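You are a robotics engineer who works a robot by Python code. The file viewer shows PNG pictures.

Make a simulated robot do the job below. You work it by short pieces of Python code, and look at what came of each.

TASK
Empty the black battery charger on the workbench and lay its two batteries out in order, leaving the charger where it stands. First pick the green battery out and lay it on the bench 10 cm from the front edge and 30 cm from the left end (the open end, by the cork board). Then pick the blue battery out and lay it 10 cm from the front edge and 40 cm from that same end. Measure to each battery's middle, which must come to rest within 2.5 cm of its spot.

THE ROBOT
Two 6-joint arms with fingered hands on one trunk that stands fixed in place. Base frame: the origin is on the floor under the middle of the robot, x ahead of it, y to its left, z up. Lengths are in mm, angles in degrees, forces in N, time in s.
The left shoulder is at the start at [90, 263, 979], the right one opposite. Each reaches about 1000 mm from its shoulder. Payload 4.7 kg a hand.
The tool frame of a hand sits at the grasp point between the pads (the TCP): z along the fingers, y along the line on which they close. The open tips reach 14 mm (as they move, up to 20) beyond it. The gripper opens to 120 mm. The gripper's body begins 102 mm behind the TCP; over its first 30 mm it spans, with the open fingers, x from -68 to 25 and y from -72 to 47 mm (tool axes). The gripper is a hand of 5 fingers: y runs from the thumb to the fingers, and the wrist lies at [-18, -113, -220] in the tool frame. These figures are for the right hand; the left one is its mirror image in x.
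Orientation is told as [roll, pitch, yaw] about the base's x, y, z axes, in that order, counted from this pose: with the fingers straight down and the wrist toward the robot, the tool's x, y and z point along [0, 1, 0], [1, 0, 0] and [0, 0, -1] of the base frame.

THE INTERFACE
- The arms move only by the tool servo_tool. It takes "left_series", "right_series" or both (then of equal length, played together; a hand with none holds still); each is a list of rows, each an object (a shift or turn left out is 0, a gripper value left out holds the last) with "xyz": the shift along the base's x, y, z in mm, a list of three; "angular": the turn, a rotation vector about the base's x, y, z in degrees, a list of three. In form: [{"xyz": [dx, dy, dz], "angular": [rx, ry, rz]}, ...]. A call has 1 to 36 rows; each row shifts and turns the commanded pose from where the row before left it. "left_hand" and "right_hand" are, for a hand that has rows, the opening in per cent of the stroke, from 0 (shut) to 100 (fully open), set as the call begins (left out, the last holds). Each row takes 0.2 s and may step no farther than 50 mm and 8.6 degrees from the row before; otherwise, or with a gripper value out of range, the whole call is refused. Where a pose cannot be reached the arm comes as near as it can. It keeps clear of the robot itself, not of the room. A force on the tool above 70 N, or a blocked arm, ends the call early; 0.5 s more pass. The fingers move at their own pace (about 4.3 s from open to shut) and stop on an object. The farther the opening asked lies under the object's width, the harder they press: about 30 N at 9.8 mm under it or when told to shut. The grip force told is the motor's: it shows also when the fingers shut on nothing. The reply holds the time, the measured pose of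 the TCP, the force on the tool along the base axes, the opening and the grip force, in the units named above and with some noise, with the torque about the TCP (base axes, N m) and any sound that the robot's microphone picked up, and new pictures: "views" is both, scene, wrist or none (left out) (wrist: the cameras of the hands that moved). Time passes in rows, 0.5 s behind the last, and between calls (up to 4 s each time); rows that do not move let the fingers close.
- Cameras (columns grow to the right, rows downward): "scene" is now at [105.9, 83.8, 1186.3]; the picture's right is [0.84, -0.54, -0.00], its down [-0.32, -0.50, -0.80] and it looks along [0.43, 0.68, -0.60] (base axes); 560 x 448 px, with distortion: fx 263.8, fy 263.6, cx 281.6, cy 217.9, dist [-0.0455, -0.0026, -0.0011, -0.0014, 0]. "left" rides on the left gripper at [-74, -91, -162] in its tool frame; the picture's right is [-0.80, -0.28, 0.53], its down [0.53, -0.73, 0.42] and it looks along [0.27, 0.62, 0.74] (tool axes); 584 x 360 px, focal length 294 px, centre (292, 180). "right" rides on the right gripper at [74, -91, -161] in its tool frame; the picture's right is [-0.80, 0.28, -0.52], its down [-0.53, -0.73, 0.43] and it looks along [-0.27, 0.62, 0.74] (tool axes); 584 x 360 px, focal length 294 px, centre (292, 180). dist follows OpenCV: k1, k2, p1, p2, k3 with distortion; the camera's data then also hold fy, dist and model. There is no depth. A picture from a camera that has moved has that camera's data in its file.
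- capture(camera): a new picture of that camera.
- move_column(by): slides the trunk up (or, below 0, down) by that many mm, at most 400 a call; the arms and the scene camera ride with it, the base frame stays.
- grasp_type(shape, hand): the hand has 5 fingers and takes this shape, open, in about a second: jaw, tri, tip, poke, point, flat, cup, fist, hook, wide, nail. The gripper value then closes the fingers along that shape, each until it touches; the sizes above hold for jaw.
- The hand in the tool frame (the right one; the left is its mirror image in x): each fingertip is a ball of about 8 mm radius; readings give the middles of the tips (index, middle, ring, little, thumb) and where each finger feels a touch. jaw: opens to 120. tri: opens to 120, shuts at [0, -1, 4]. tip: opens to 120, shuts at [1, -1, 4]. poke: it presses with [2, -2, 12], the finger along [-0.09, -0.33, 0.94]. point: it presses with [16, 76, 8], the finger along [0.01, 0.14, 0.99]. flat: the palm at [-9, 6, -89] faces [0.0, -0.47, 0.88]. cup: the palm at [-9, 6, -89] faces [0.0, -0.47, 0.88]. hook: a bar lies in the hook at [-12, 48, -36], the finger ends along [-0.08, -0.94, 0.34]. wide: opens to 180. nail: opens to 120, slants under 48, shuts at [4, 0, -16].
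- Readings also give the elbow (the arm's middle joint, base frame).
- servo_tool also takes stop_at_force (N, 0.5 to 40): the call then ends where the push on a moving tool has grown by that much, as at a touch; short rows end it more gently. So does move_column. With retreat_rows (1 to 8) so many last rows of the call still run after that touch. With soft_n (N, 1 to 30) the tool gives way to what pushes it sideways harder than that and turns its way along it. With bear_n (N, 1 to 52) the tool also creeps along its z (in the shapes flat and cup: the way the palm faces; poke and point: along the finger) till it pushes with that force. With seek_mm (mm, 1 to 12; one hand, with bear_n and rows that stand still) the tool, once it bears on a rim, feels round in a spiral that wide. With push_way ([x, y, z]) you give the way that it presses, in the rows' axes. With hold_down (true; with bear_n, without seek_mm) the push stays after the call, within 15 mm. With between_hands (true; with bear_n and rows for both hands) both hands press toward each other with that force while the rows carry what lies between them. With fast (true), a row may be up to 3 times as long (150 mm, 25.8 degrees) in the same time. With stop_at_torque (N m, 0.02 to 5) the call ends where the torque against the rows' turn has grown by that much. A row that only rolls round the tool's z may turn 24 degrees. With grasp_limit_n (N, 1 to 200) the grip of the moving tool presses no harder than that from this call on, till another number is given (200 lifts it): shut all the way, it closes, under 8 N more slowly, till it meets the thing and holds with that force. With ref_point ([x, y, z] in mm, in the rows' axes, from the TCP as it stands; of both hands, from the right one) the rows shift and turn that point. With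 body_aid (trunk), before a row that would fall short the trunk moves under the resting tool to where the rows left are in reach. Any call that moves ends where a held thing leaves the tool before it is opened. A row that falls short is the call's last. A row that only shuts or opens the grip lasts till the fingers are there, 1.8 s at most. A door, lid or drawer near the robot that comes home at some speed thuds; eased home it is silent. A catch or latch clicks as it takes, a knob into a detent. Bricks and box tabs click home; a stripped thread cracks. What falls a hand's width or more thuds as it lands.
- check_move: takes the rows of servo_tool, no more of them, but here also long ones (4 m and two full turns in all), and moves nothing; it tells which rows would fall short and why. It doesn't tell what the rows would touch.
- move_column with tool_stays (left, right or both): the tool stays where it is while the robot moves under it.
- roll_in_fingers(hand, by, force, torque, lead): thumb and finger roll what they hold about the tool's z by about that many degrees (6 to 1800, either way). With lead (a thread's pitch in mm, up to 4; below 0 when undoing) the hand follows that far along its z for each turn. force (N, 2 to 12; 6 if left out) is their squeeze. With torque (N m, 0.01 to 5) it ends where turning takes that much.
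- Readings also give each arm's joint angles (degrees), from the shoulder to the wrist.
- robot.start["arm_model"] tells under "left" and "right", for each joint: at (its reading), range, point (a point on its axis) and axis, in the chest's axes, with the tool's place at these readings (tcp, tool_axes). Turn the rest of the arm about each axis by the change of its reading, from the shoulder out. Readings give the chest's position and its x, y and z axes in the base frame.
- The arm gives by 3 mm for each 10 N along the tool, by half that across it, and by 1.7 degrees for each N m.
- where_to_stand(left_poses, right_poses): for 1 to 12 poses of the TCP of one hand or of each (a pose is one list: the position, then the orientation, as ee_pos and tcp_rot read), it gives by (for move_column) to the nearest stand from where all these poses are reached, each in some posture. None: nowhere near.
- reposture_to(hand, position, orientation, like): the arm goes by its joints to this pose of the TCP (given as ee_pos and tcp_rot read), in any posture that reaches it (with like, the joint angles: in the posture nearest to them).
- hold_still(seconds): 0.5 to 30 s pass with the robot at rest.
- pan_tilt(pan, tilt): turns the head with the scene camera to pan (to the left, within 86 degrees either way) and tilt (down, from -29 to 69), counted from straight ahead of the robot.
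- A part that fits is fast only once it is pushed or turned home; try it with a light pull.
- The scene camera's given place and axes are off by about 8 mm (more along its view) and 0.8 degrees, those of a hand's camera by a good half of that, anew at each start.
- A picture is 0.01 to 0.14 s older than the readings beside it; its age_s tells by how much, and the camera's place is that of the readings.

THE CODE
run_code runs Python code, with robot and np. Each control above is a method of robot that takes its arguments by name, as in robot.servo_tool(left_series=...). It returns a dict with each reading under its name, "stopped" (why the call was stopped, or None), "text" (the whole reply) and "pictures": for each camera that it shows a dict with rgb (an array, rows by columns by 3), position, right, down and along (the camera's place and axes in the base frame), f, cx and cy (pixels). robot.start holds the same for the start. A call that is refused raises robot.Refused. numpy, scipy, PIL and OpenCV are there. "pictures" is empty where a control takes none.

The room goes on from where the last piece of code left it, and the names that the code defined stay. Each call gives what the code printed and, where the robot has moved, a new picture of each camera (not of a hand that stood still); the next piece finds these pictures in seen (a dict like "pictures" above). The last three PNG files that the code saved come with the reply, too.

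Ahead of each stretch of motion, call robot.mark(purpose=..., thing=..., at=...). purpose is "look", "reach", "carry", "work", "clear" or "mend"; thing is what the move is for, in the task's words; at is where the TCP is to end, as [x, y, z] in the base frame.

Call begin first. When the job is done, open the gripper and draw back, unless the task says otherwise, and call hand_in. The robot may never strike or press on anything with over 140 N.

Request:
begin()

```text
The code runs in /workdir/runs/start0.
time_s: 0.0
left_ee_pos: [438.3, 406.6, 1052.2]
left_tcp_rot: [-0.2, 0.0, -0.1]
left_ft_force: [0.6, 0.4, 0.0]
left_wrist_torque: [0.0, -0.01, -0.02]
left_opening: 119.5
left_gripper_force: 0.0
left_shape: jaw
left_fingertips: [[-7.6, 67.8, 4.3], [12.7, 68.5, 5.2], [33.1, 68.7, 0.7], [50.7, 66.3, -21.8], [0.1, -68.9, 3.2]]
left_joint angles: [63.8, 83.8, 0.0, 126.3, 98.8, -114.5, 57.0]
left_elbow: [255.2, 651.8, 1051.9]
right_ee_pos: [675.3, 53.4, 1279.4]
right_tcp_rot: [-0.2, 0.0, 0.0]
right_ft_force: [0.8, 0.7, 0.7]
right_wrist_torque: [0.03, -0.03, 0.02]
right_opening: 119.6
right_gripper_force: 0.1
right_shape: jaw
right_fingertips: [[6.4, 68.5, 4.3], [-13.2, 68.6, 5.1], [-33.3, 69.3, 0.4], [-51.5, 66.5, -22.3], [0.2, -68.4, 3.5]]
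right_joint angles: [127.0, 7.0, 0.0, 30.2, 14.7, -115.6, 27.5]
right_elbow: [404.7, -100.7, 1246.6]
trunk travel left (down, up): [-444.0, 496.0]
chest position: [3.4, 2.6, 966.8]
chest axes: [[1.0, 0.0, -0.0039], [0.0, 1.0, -0.0025], [0.0039, 0.0025, 1.0]]
head pan, tilt: [57.6, 36.4]
at 0 s; pictures: scene, right, left
```

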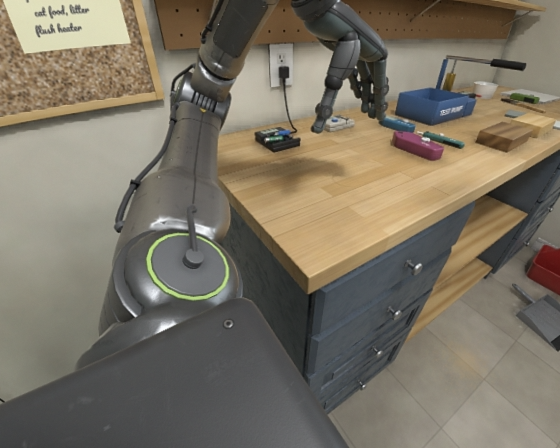

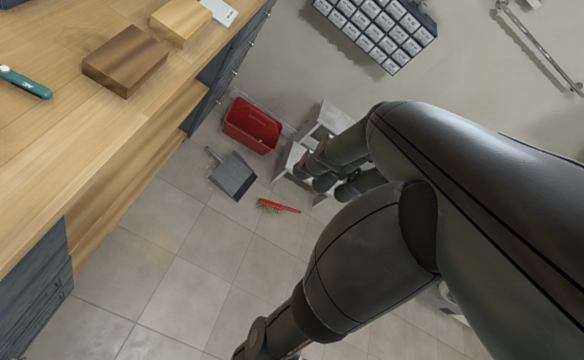

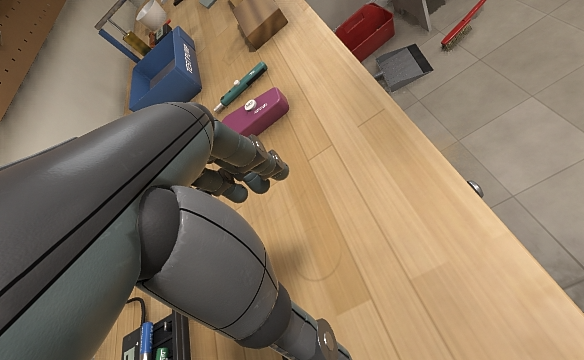

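```python
from PIL import Image
import cv2
s=robot.start
print(s.keys())
for k,p in s['pictures'].items():
    print(k,{a:(b if a!='rgb' else b.shape) for a,b in p.items()})
print(s['arm_model'])
def crop(p,box,sc,name):
    im=Image.fromarray(p['rgb'] if isinstance(p,dict) else p).crop(box); im=im.resize((int(im.width*sc),int(im.height*sc)),Image.BICUBIC); im.save(name)
crop(s['pictures']['scene'],(0,0,560,448),2.5,'a.png')
crop(s['pictures']['scene'],(235,105,325,165),12,'b.png')
crop(s['pictures']['left'],(100,280,220,360),9,'c.png')
```

```text
dict_keys(['stopped', 'text', 'time_s', 'left_ee_pos', 'left_tcp_rot', 'left_ft_force', 'left_wrist_torque', 'left_opening', 'left_gripper_force', 'left_shape', 'left_fingertips', 'left_joint angles', 'left_elbow', 'right_ee_pos', 'right_tcp_rot', 'right_ft_force', 'right_wrist_torque', 'right_opening', 'right_gripper_force', 'right_shape', 'right_fingertips', 'right_joint angles', 'right_elbow', 'trunk travel left (down, up)', 'chest position', 'chest axes', 'head pan, tilt', 'pictures', 'arm_model'])
scene {'position': array([ 105.9,   83.8, 1186.3]), 'right': array([ 0.8443, -0.5359, -0.002 ]), 'down': array([-0.3208, -0.5024, -0.8029]), 'along': array([ 0.4293,  0.6785, -0.5961]), 'f': 263.8, 'cx': 281.6, 'cy': 217.9, 'fy': 263.6, 'dist': array([-0.0455, -0.0026, -0.0011, -0.0014,  0.    ]), 'model': 'radial', 'age_s': 0.046, 'rgb': (448, 560, 3)}
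right {'position': array([ 584.3,  128.7, 1440. ]), 'right': array([ 0.2799, -0.803 ,  0.5261]), 'down': array([-0.7335, -0.5325, -0.4225]), 'along': array([ 0.6194, -0.2676, -0.7381]), 'f': 293.8, 'cx': 292.0, 'cy': 180.0, 'age_s': 0.055, 'rgb': (360, 584, 3)}
left {'position': array([ 346.8,  333.5, 1212.7]), 'right': array([-0.2805, -0.8039, -0.5245]), 'down': array([-0.7324,  0.5325, -0.4244]), 'along': array([ 0.6203,  0.2651, -0.7381]), 'f': 293.8, 'cx': 292.0, 'cy': 180.0, 'age_s': 0.035, 'rgb': (360, 584, 3)}
{'left': {'at': [63.82, 83.81, 0.0, 126.32, 98.82, -114.52, 56.96], 'range': [[-66.0, 170.0], [-23.0, 147.0], [0.0, 0.0], [2.0, 144.0], [-164.0, 164.0], [-115.0, 115.0], [-172.0, 172.0]], 'point': [[66.2, 188.9, 1.1], [86.2, 260.7, 13.2], [131.8, 379.6, 27.1], [252.2, 648.4, 87.1], [284.7, 587.7, 171.8], [316.2, 418.0, 311.0], [349.6, 418.2, 267.3]], 'axis': [[0.0012, -0.9546, -0.2979], [0.4378, -0.2674, 0.8584], [0.0, 0.0, 0.0], [0.8258, -0.2581, -0.5015], [-0.1421, 0.7653, -0.6278], [-0.6659, -0.5432, -0.5114], [-0.6073, -0.0033, 0.7944]], 'slides': [False, False, False, False, False, False, False], 'tcp': [431.2, 401.1, 91.5], 'tool_axes': [[-0.0001, 1.0, 0.0041], [1.0, 0.0001, 0.0069], [0.0069, 0.0041, -1.0]]}, 'right': {'at': [126.95, 7.05, 0.0, 30.22, 14.66, -115.57, 27.5], 'range': [[-66.0, 170.0], [-23.0, 147.0], [0.0, 0.0], [2.0, 144.0], [-164.0, 164.0], [-115.0, 115.0], [-172.0, 172.0]], 'point': [[66.2, -193.7, 0.1], [83.9, -258.8, 34.2], [184.4, -215.0, 100.4], [399.4, -105.3, 279.7], [468.1, -63.1, 353.4], [551.0, 28.5, 537.5], [584.4, 28.7, 493.8]], 'axis': [[-0.0011, -0.9561, 0.2931], [0.6041, -0.2343, -0.7617], [0.0, 0.0, 0.0], [0.1392, -0.9101, 0.3903], [0.3739, 0.4132, 0.8303], [0.3667, -0.8882, 0.2769], [0.6071, 0.0029, -0.7947]], 'slides':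 [False, False, False, False, False, False, False], 'tcp': [665.9, 47.2, 318.0], 'tool_axes': [[0.0002, 1.0, 0.0038], [1.0, -0.0003, 0.0066], [0.0066, 0.0038, -1.0]]}}
at 0 s; pictures: a.png, b.png, c.png
```

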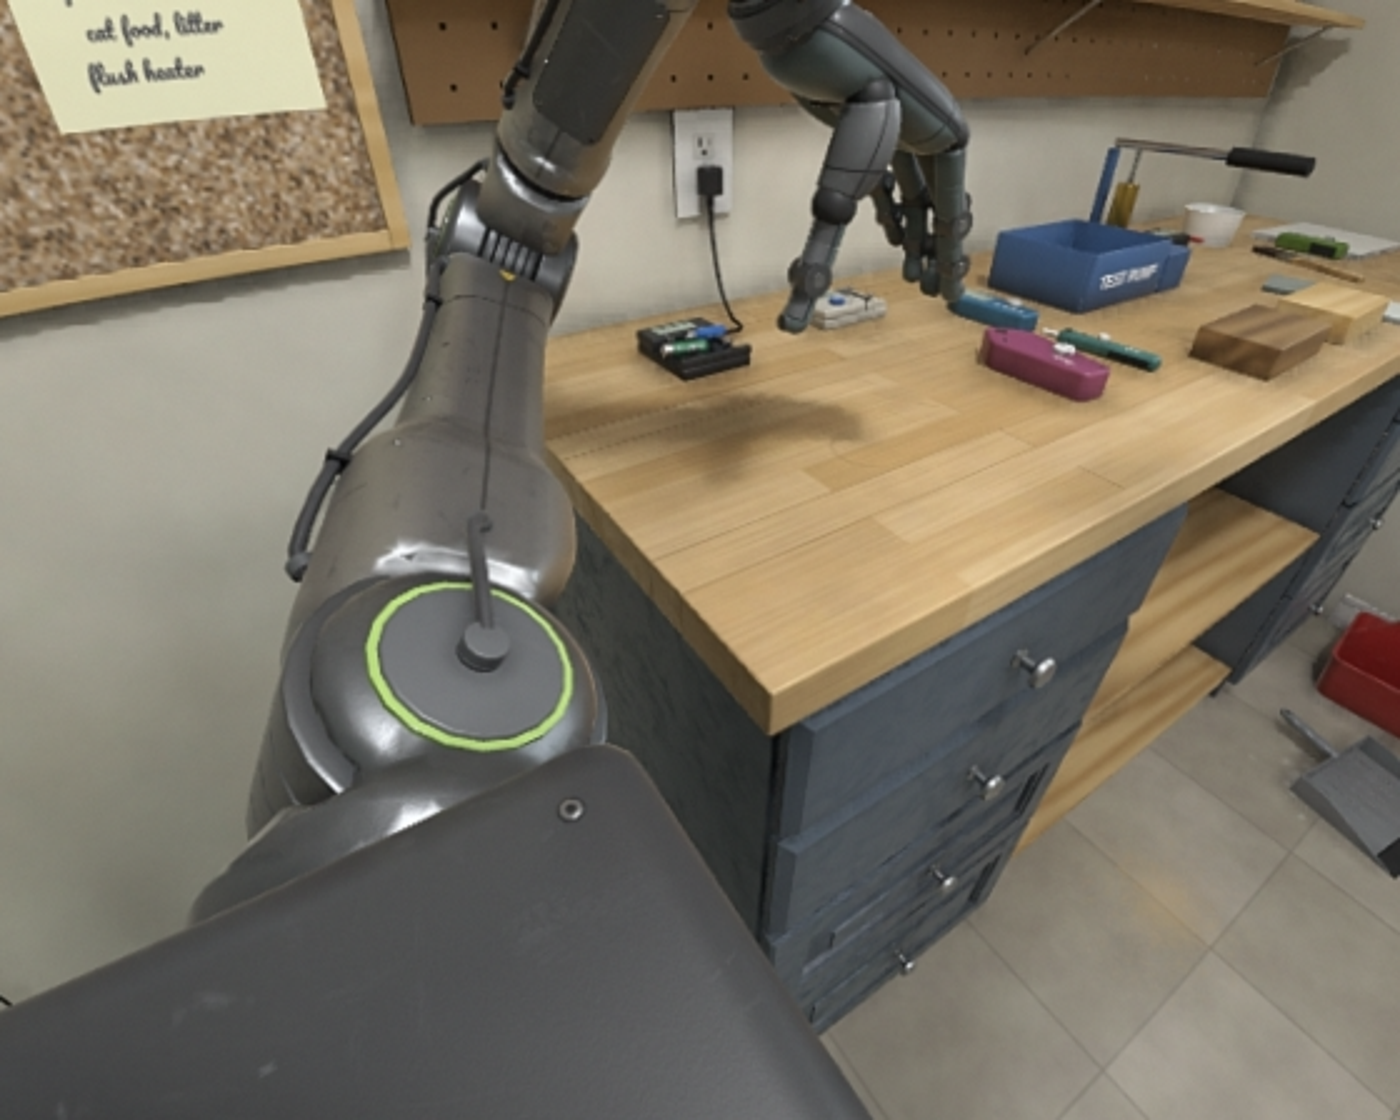

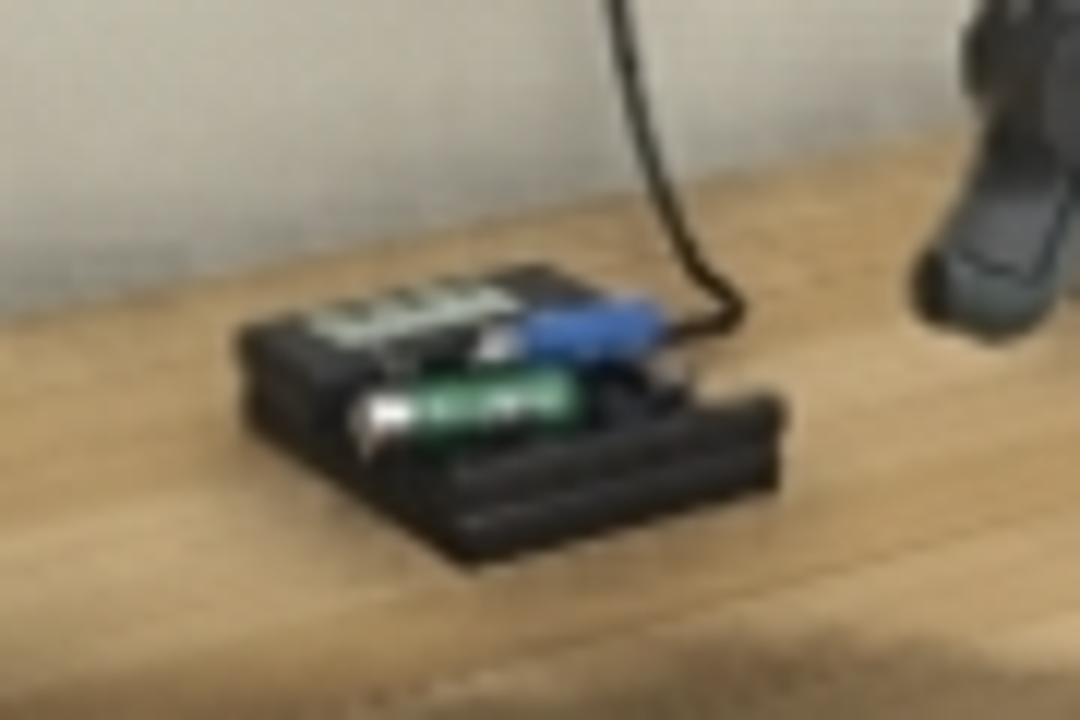

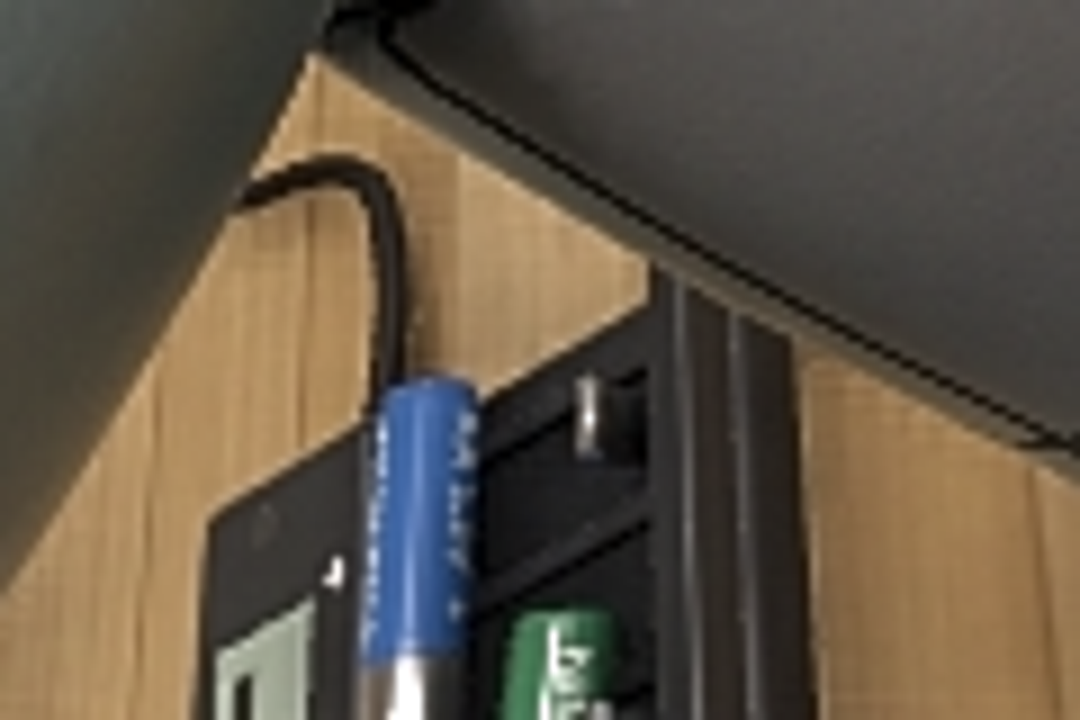

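```python
def avgcap(cam,n=6):
    ims=[];
    for i in range(n):
        r=robot.capture(camera=cam); p=r['pictures'][cam]; ims.append(p['rgb'].astype(float))
    p=dict(p); p['rgb']=np.clip(np.mean(ims,0),0,255).astype(np.uint8); return p
def ray(p,u,v):
    if 'dist' in p:
        K=np.array([[p['f'],0,p['cx']],[0,p['fy'],p['cy']],[0,0,1]])
        x,y=cv2.undistortPoints(np.array([[[u,v]]],float),K,np.array(p['dist'],float))[0,0]
    else:
        x=(u-p['cx'])/p['f']; y=(v-p['cy'])/p['f']
    d=x*np.array(p['right'])+y*np.array(p['down'])+np.array(p['along'])
    return np.array(p['position'],float),d/np.linalg.norm(d)
def onz(p,u,v,z):
    o,d=ray(p,u,v); return o+d*(z-o[2])/d[2]
def proj(p,X):
    X=np.array(X,float)-p['position']; c=np.array([X@p['right'],X@p['down'],X@p['along']])
    if 'dist' in p:
        K=np.array([[p['f'],0,p['cx']],[0,p['fy'],p['cy']],[0,0,1]])
        return cv2.projectPoints(c[None],np.zeros(3),np.zeros(3),K,np.array(p['dist'],float))[0][0,0]
    return np.array([p['cx']+p['f']*c[0]/c[2],p['cy']+p['f']*c[1]/c[2]])
def tri(*obs):
    A=np.zeros((3,3));b=np.zeros(3);rs=[]
    for p,u,v in obs:
        o,d=ray(p,u,v);M=np.eye(3)-np.outer(d,d);A+=M;b+=M@o;rs.append((o,M))
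    X=np.linalg.solve(A,b);return X.round(1),[round(np.linalg.norm(M@(X-o)),1) for o,M in rs]
S0=avgcap('scene');L0=avgcap('left');R0=avgcap('right')
crop(S0,(235,105,325,165),12,'a.png')
crop(L0,(0,0,584,360),2.5,'b.png')
crop(R0,(0,0,584,360),2.5,'c.png')
print(S0['position'],L0['position'])
```

```text
[ 105.9   83.8 1186.3] [ 346.8  333.5 1212.7]
at 0 s; pictures: a.png, b.png, c.png
```

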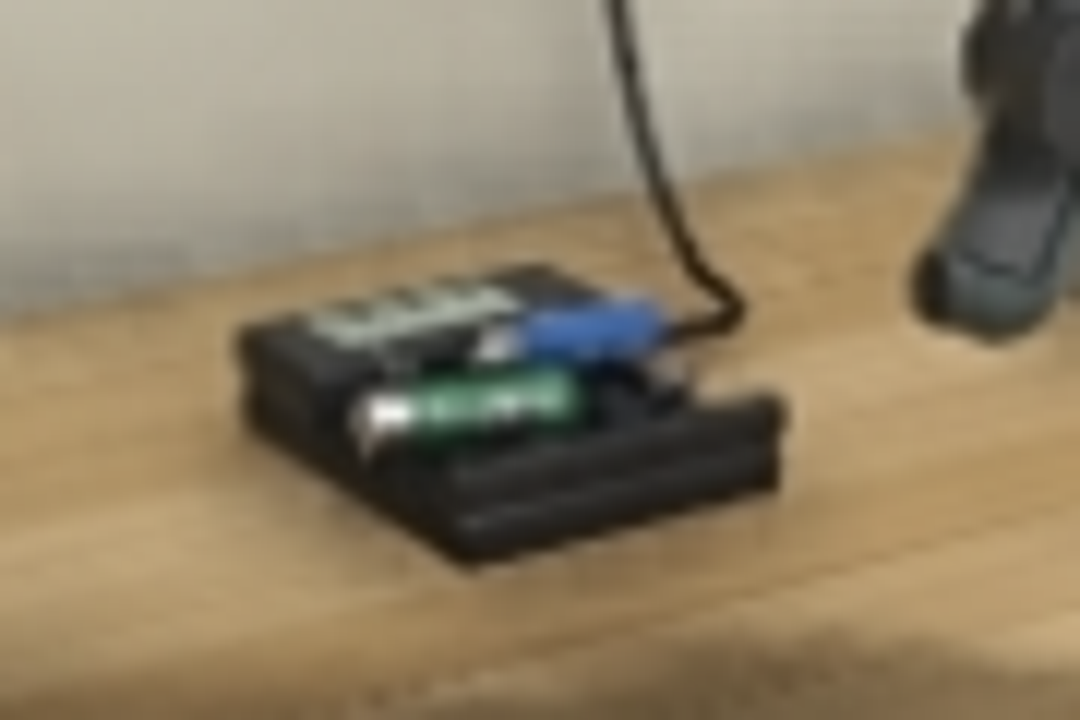

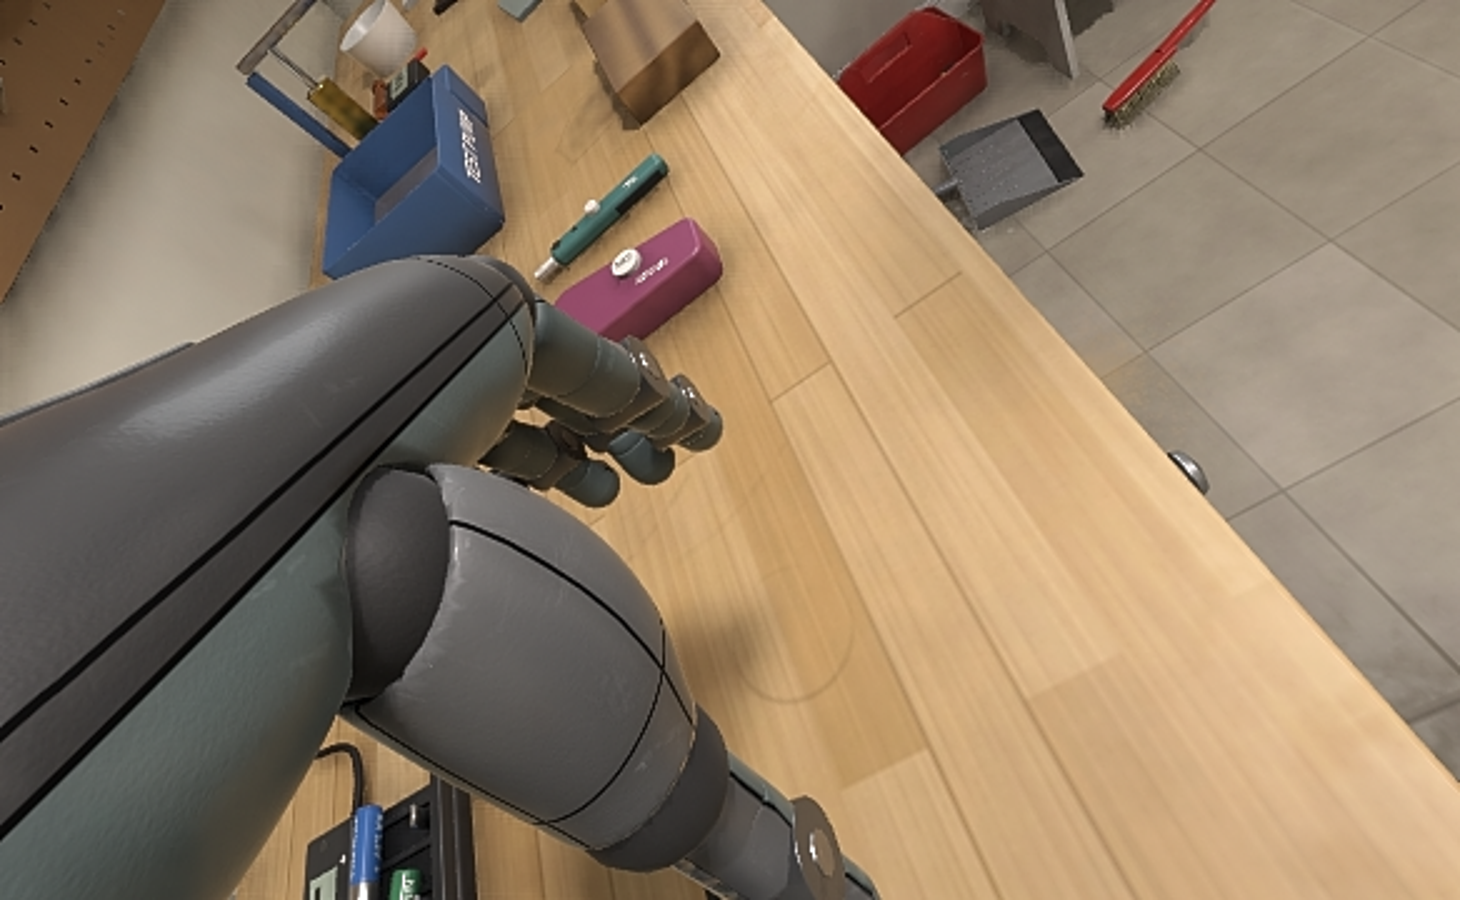

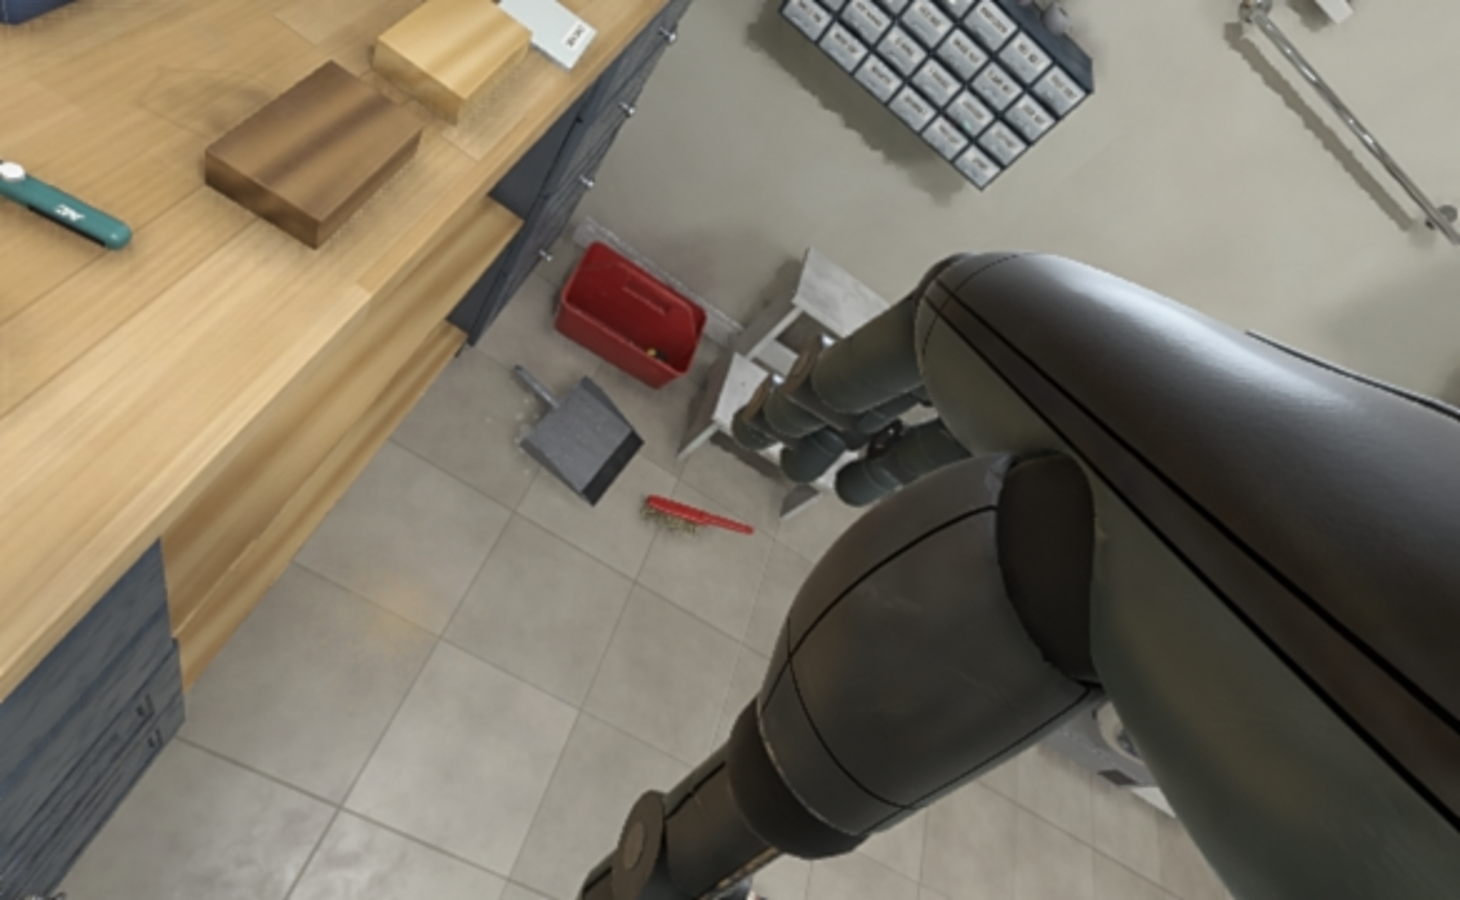

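```python
crop(S0,(370,100,560,220),7,'a.png')
crop(S0,(200,140,440,310),6,'b.png')
crop(L0,(200,0,400,170),7,'c.png')
```

```text
at 0 s; pictures: a.png, b.png, c.png
```

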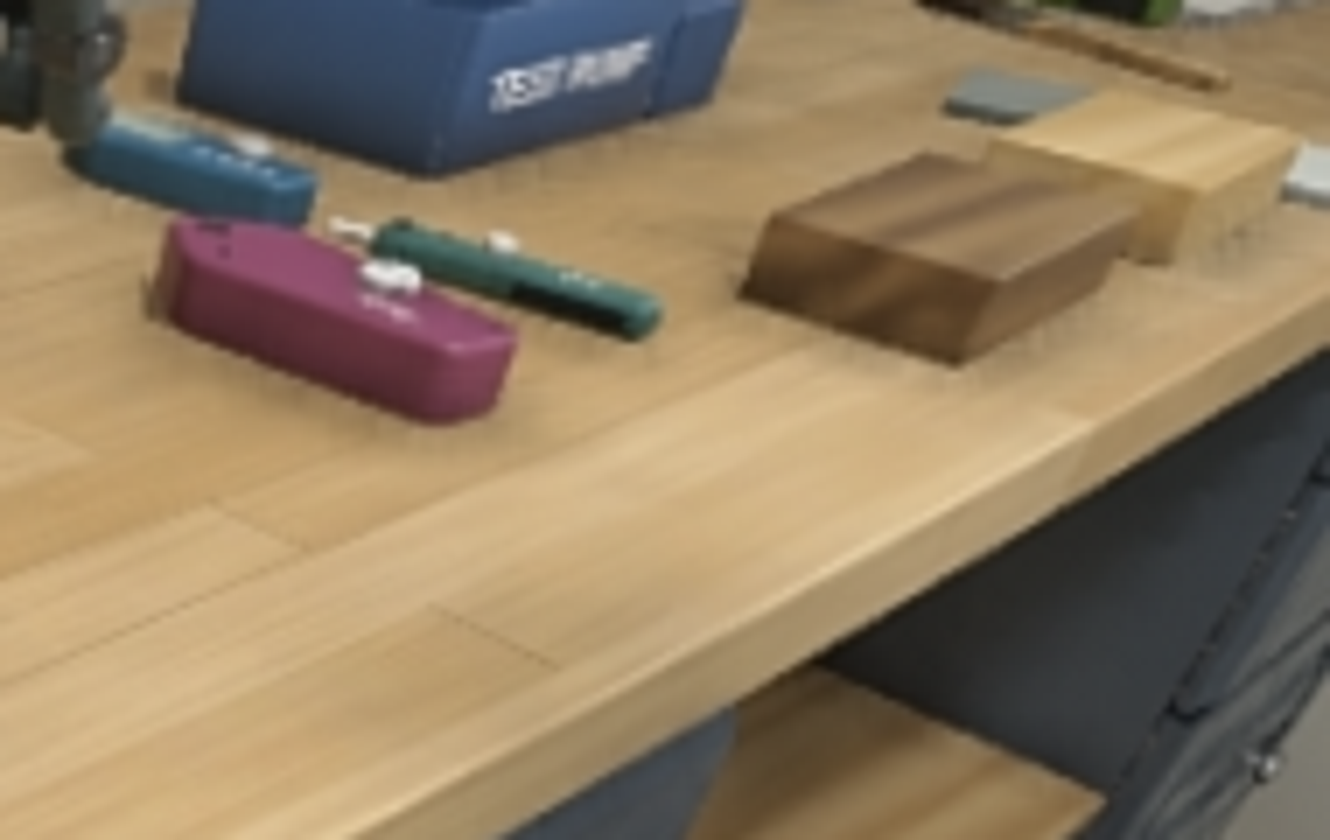

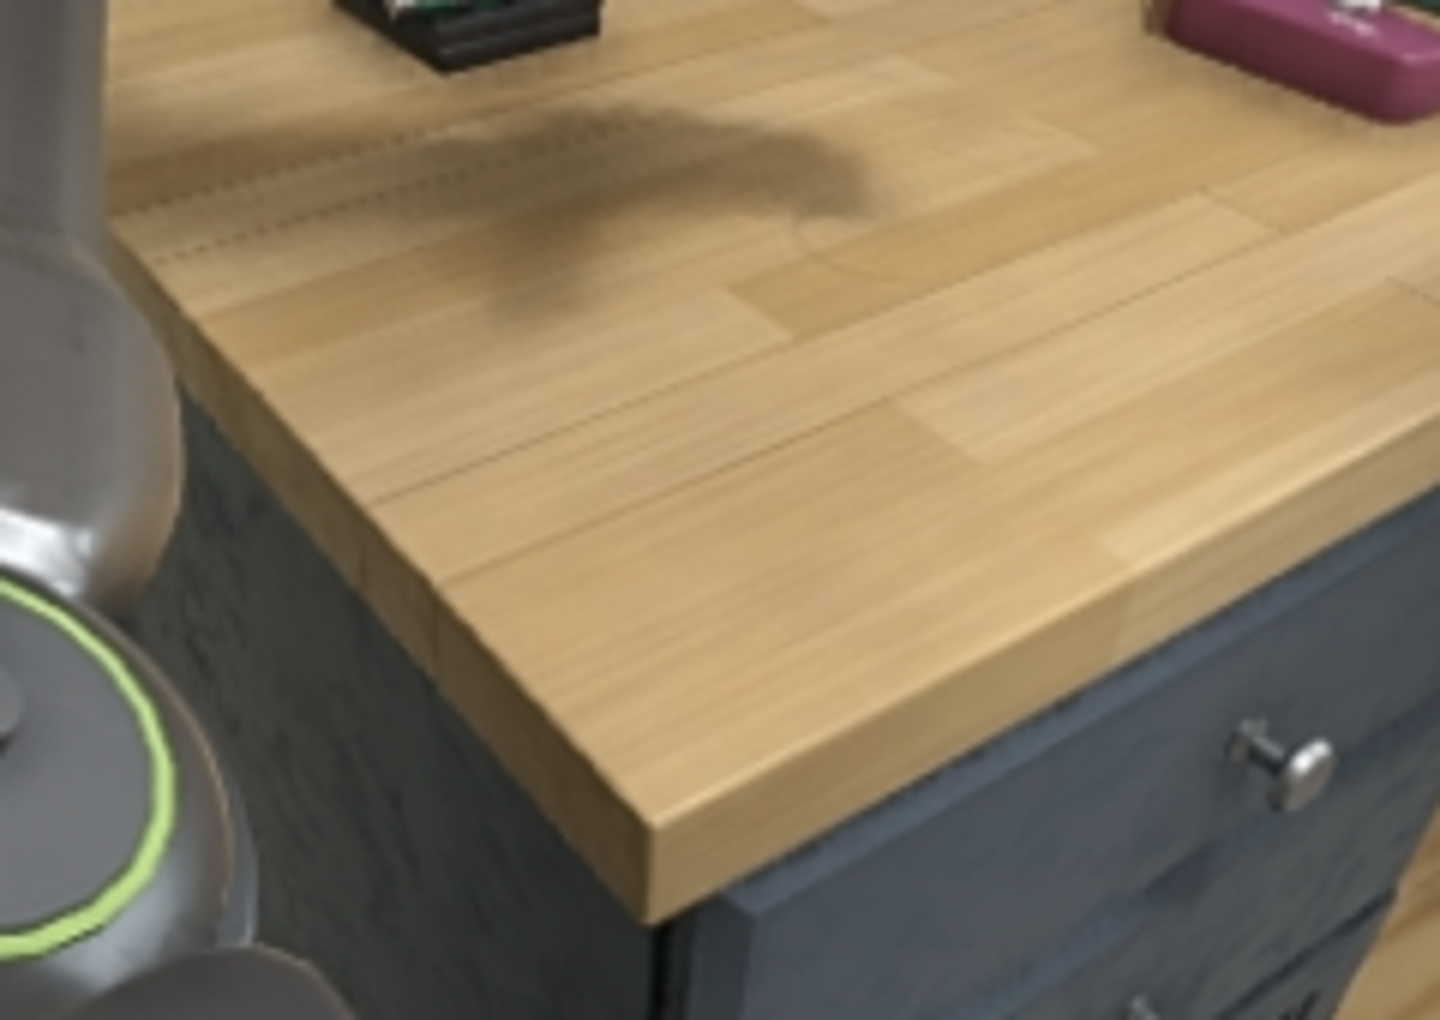

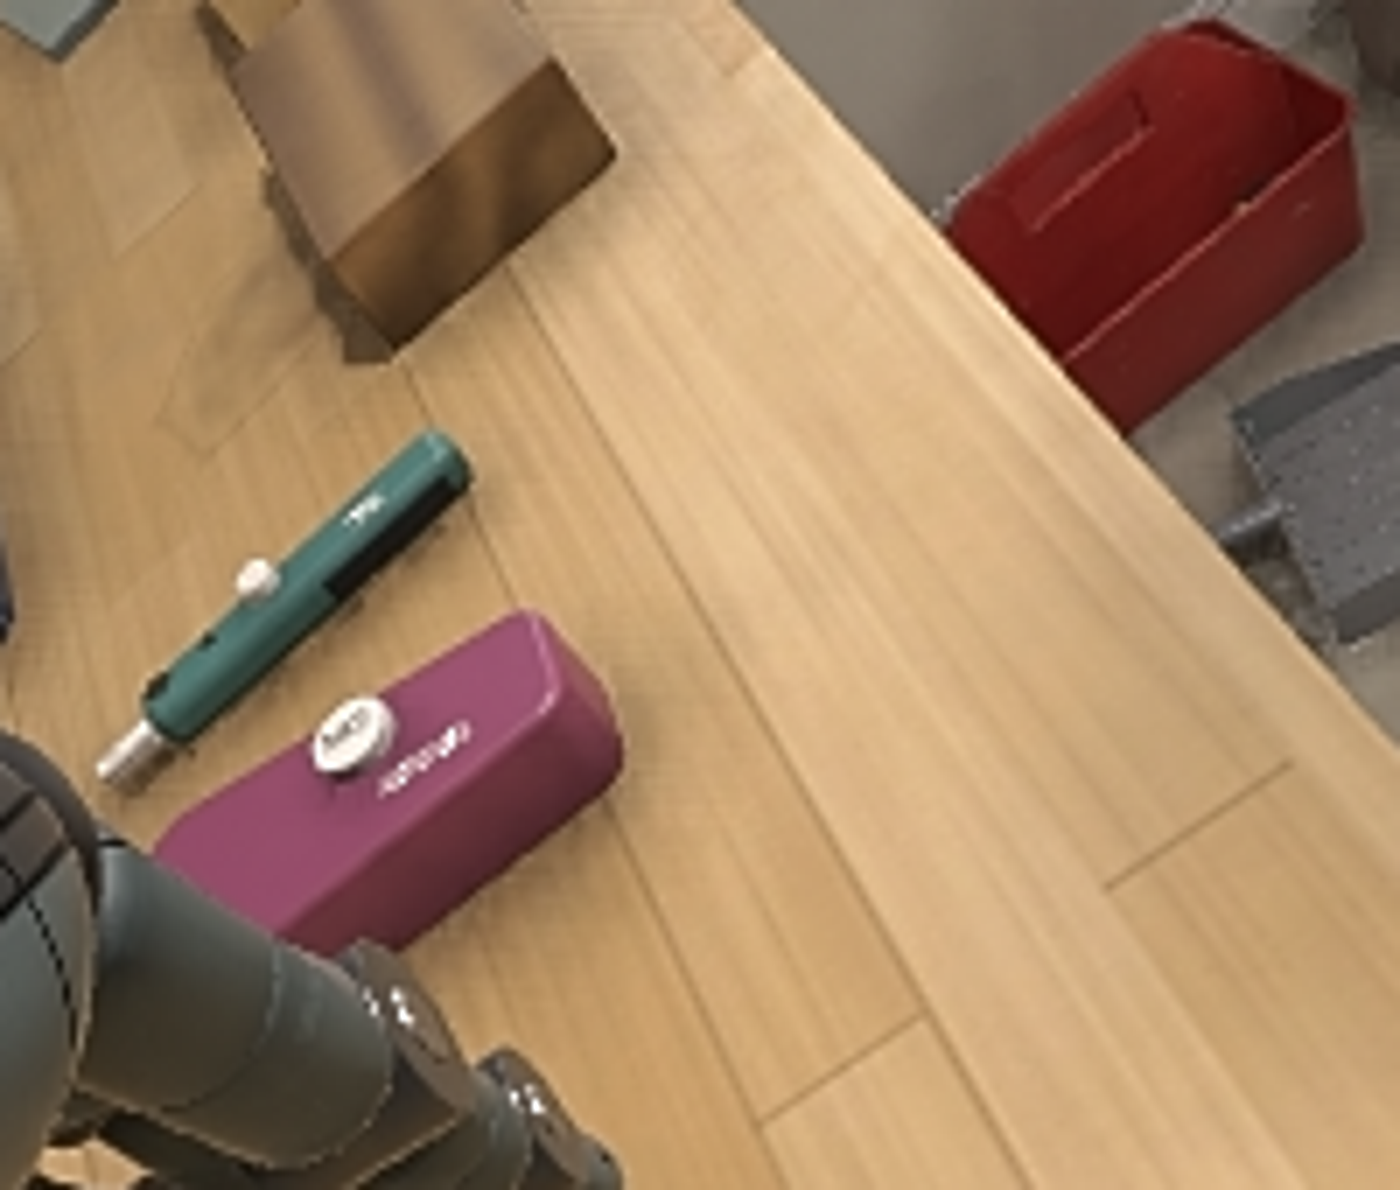

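```python
sa=lambda X,Y:(S0,370+X/7-.5,100+Y/7-.5)
sb=lambda X,Y:(S0,200+X/6-.5,140+Y/6-.5)
sc=lambda X,Y:(S0,235+X/12-.5,105+Y/12-.5)
lc=lambda X,Y:(L0,200+X/7,Y/7)
lb=lambda X,Y:(L0,X/2.5,Y/2.5)
ld=lambda X,Y:(L0,100+X/9,280+Y/9)
rb=lambda X,Y:(R0,X/2.5,Y/2.5)
M={'j1':[sa(213,505),lc(762,1125)],'j2':[sa(306,551),lc(925,1015)],'j3':[sa(428,603),lc(1105,890)],'j4':[sa(560,667),lc(1295,762)],
'j5':[sb(722,288),lb(843,789)],'j6':[sb(797,341),lb(926,748)],'j7':[sb(893,399),lb(1030,697)],'j8':[sb(985,464),lb(1122,652)],
'blk_b':[sa(960,366),lc(617,155),rb(316,247)],'blk_t':[sa(998,281),lc(553,57),rb(320,220)],'blk_b2':[sa(740,295),lc(393,355),rb(206,182)],'blk_t2':[sa(773,215),lc(330,262),rb(206,151)],
'btn':[sa(390,270),lc(352,733)],'btn2':[sa(503,240),lc(256,577),rb(11,170)],
'blue_end':[sc(660,325),ld(432,392)],'green_end':[sc(578,393),ld(562,622)],'blue_band':[sc(520,338),ld(415,660)]}
for k,v in M.items(): print(k,tri(*v))
for z in (880,890,900,910):
    print(z,'corner',onz(*sb(650,826),z).round(0),'left',onz(*sb(115,232),z).round(0),onz(*sb(372,505),z).round(0),'front',onz(*sb(1135,570),z).round(0),onz(*sa(1090,428),z).round(0),'L',onz(*lb(1460,785),z).round(0),onz(*lb(1000,270),z).round(0),onz(*lb(765,0),z).round(0))
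```

```text
j1 (array([620.4, 403.1, 911.4]), [np.float64(8.7), np.float64(8.7)])
j2 (array([619.4, 365.3, 911.6]), [np.float64(7.4), np.float64(7.4)])
j3 (array([620.8, 324.1, 911.8]), [np.float64(7.8), np.float64(7.8)])
j4 (array([623.5, 282.8, 909.4]), [np.float64(8.2), np.float64(8.2)])
j5 (array([420.5, 443.4, 914.7]), [np.float64(5.2), np.float64(5.2)])
j6 (array([421.5, 405.9, 912.3]), [np.float64(5.3), np.float64(5.3)])
j7 (array([421.2, 361.3, 914.4]), [np.float64(5.2), np.float64(5.2)])
j8 (array([422.5, 324.6, 911.4]), [np.float64(5.9), np.float64(5.9)])
blk_b (array([967.2, 318.9, 913.8]), [np.float64(12.2), np.float64(10.9), np.float64(1.8)])
blk_t (array([965.7, 319. , 947.9]), [np.float64(11.8), np.float64(10.6), np.float64(1.9)])
blk_b2 (array([963.4, 404.4, 913.7]), [np.float64(13.1), np.float64(12.6), np.float64(1.9)])
blk_t2 (array([961.2, 402.5, 948.3]), [np.float64(12.1), np.float64(11.5), np.float64(1.5)])
btn (array([761.4, 444.6, 949.8]), [np.float64(9.5), np.float64(9.5)])
btn2 (array([873.6, 462.8, 935.1]), [np.float64(10.8), np.float64(10.7), np.float64(0.5)])
blue_end (array([499.6, 673.5, 953.3]), [np.float64(5.3), np.float64(5.3)])
green_end (array([460.5, 646.9, 953.2]), [np.float64(5.5), np.float64(5.5)])
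blue_band (array([463.6, 672.8, 956.5]), [np.float64(4.0), np.float64(4.0)])
880 corner [280. 285. 880.] left [284. 654. 880.] [285. 437. 880.] front [463. 286. 880.] [1083.  284.  880.] L [349. 267. 880.] [627. 269. 880.] [1045.  268.  880.]
890 corner [274. 279. 890.] left [278. 635. 890.] [279. 426. 890.] front [451. 279. 890.] [1051.  277.  890.] L [348. 269. 890.] [619. 271. 890.] [1024.  270.  890.]
900 corner [268. 272. 900.] left [272. 616. 900.] [273. 414. 900.] front [439. 272. 900.] [1019.  271.  900.] L [348. 271. 900.] [610. 273. 900.] [1003.  272.  900.]
910 corner [263. 266. 910.] left [267. 598. 910.] [267. 403. 910.] front [428. 266. 910.] [987. 264. 910.] L [348. 273. 910.] [602. 275. 910.] [982. 274. 910.]
at 0 s; pictures: none, as the robot has not moved
```

```python
from scipy.spatial.transform import Rotation as Ro
from scipy.optimize import least_squares
for yaw in (90,-90):
    print(yaw, robot.where_to_stand(left_poses=[[435,647,955,0,0,yaw],[475,673,955,0,0,yaw],[435,647,1040,0,0,yaw],[565,375,920,0,0,yaw],[665,375,920,0,0,yaw],[565,375,1000,0,0,yaw]])['text'])
    print(robot.check_move(left_series=[{'xyz':[0,240,0],'angular':[0,0,yaw]},{'xyz':[0,0,-97]},{'xyz':[0,0,60]},{'xyz':[130,-272,-20]},{'xyz':[0,0,-75]}])['text'])
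sA=lambda X,Y:(S0,X/2.5-.5,Y/2.5-.5)
for q in [(550,338),(640,320),(900,268)]: print('back',onz(*sA(*q),910))
print(onz(*lb(325,150),910),onz(*lb(310,290),910))
```

```text
90 by: None
left hand would fall short: row 1, 2, 3, 4, 5 (row 1: joint 5 at its end (1 is at the shoulder); short by 202.0 mm and 77.0 degrees; the last pose is in reach with the trunk moved by 450.0 mm; with body_aid the robot looks for a place from which the rows are in reach)
left fingertips at the last pose, as now bent (base frame): [[575.0, 441.0, 918.0], [555.0, 441.0, 917.0], [535.0, 442.0, 922.0], [517.0, 440.0, 944.0], [568.0, 304.0, 919.0]]
-90 by: 200.0
left hand would fall short: row 1, 2, 3, 4, 5 (row 1: the arm can't take that pose from this posture; short by 203.0 mm and 76.0 degrees; the last pose is in reach with the trunk moved by 50.0 mm; with body_aid the robot looks for a place from which the rows are in reach)
left fingertips at the last pose, as now bent (base frame): [[561.0, 305.0, 918.0], [581.0, 305.0, 917.0], [601.0, 304.0, 922.0], [619.0, 306.0, 944.0], [568.0, 442.0, 919.0]]
back [374.49875331 865.77386937 910.        ]
back [500.47882178 866.64937191 910.        ]
back [996.96820196 880.73064447 910.        ]
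[1526.73810374  872.73640597  910.        ] [1170.00849926  866.51276211  910.        ]
at 0 s; pictures: scene
```

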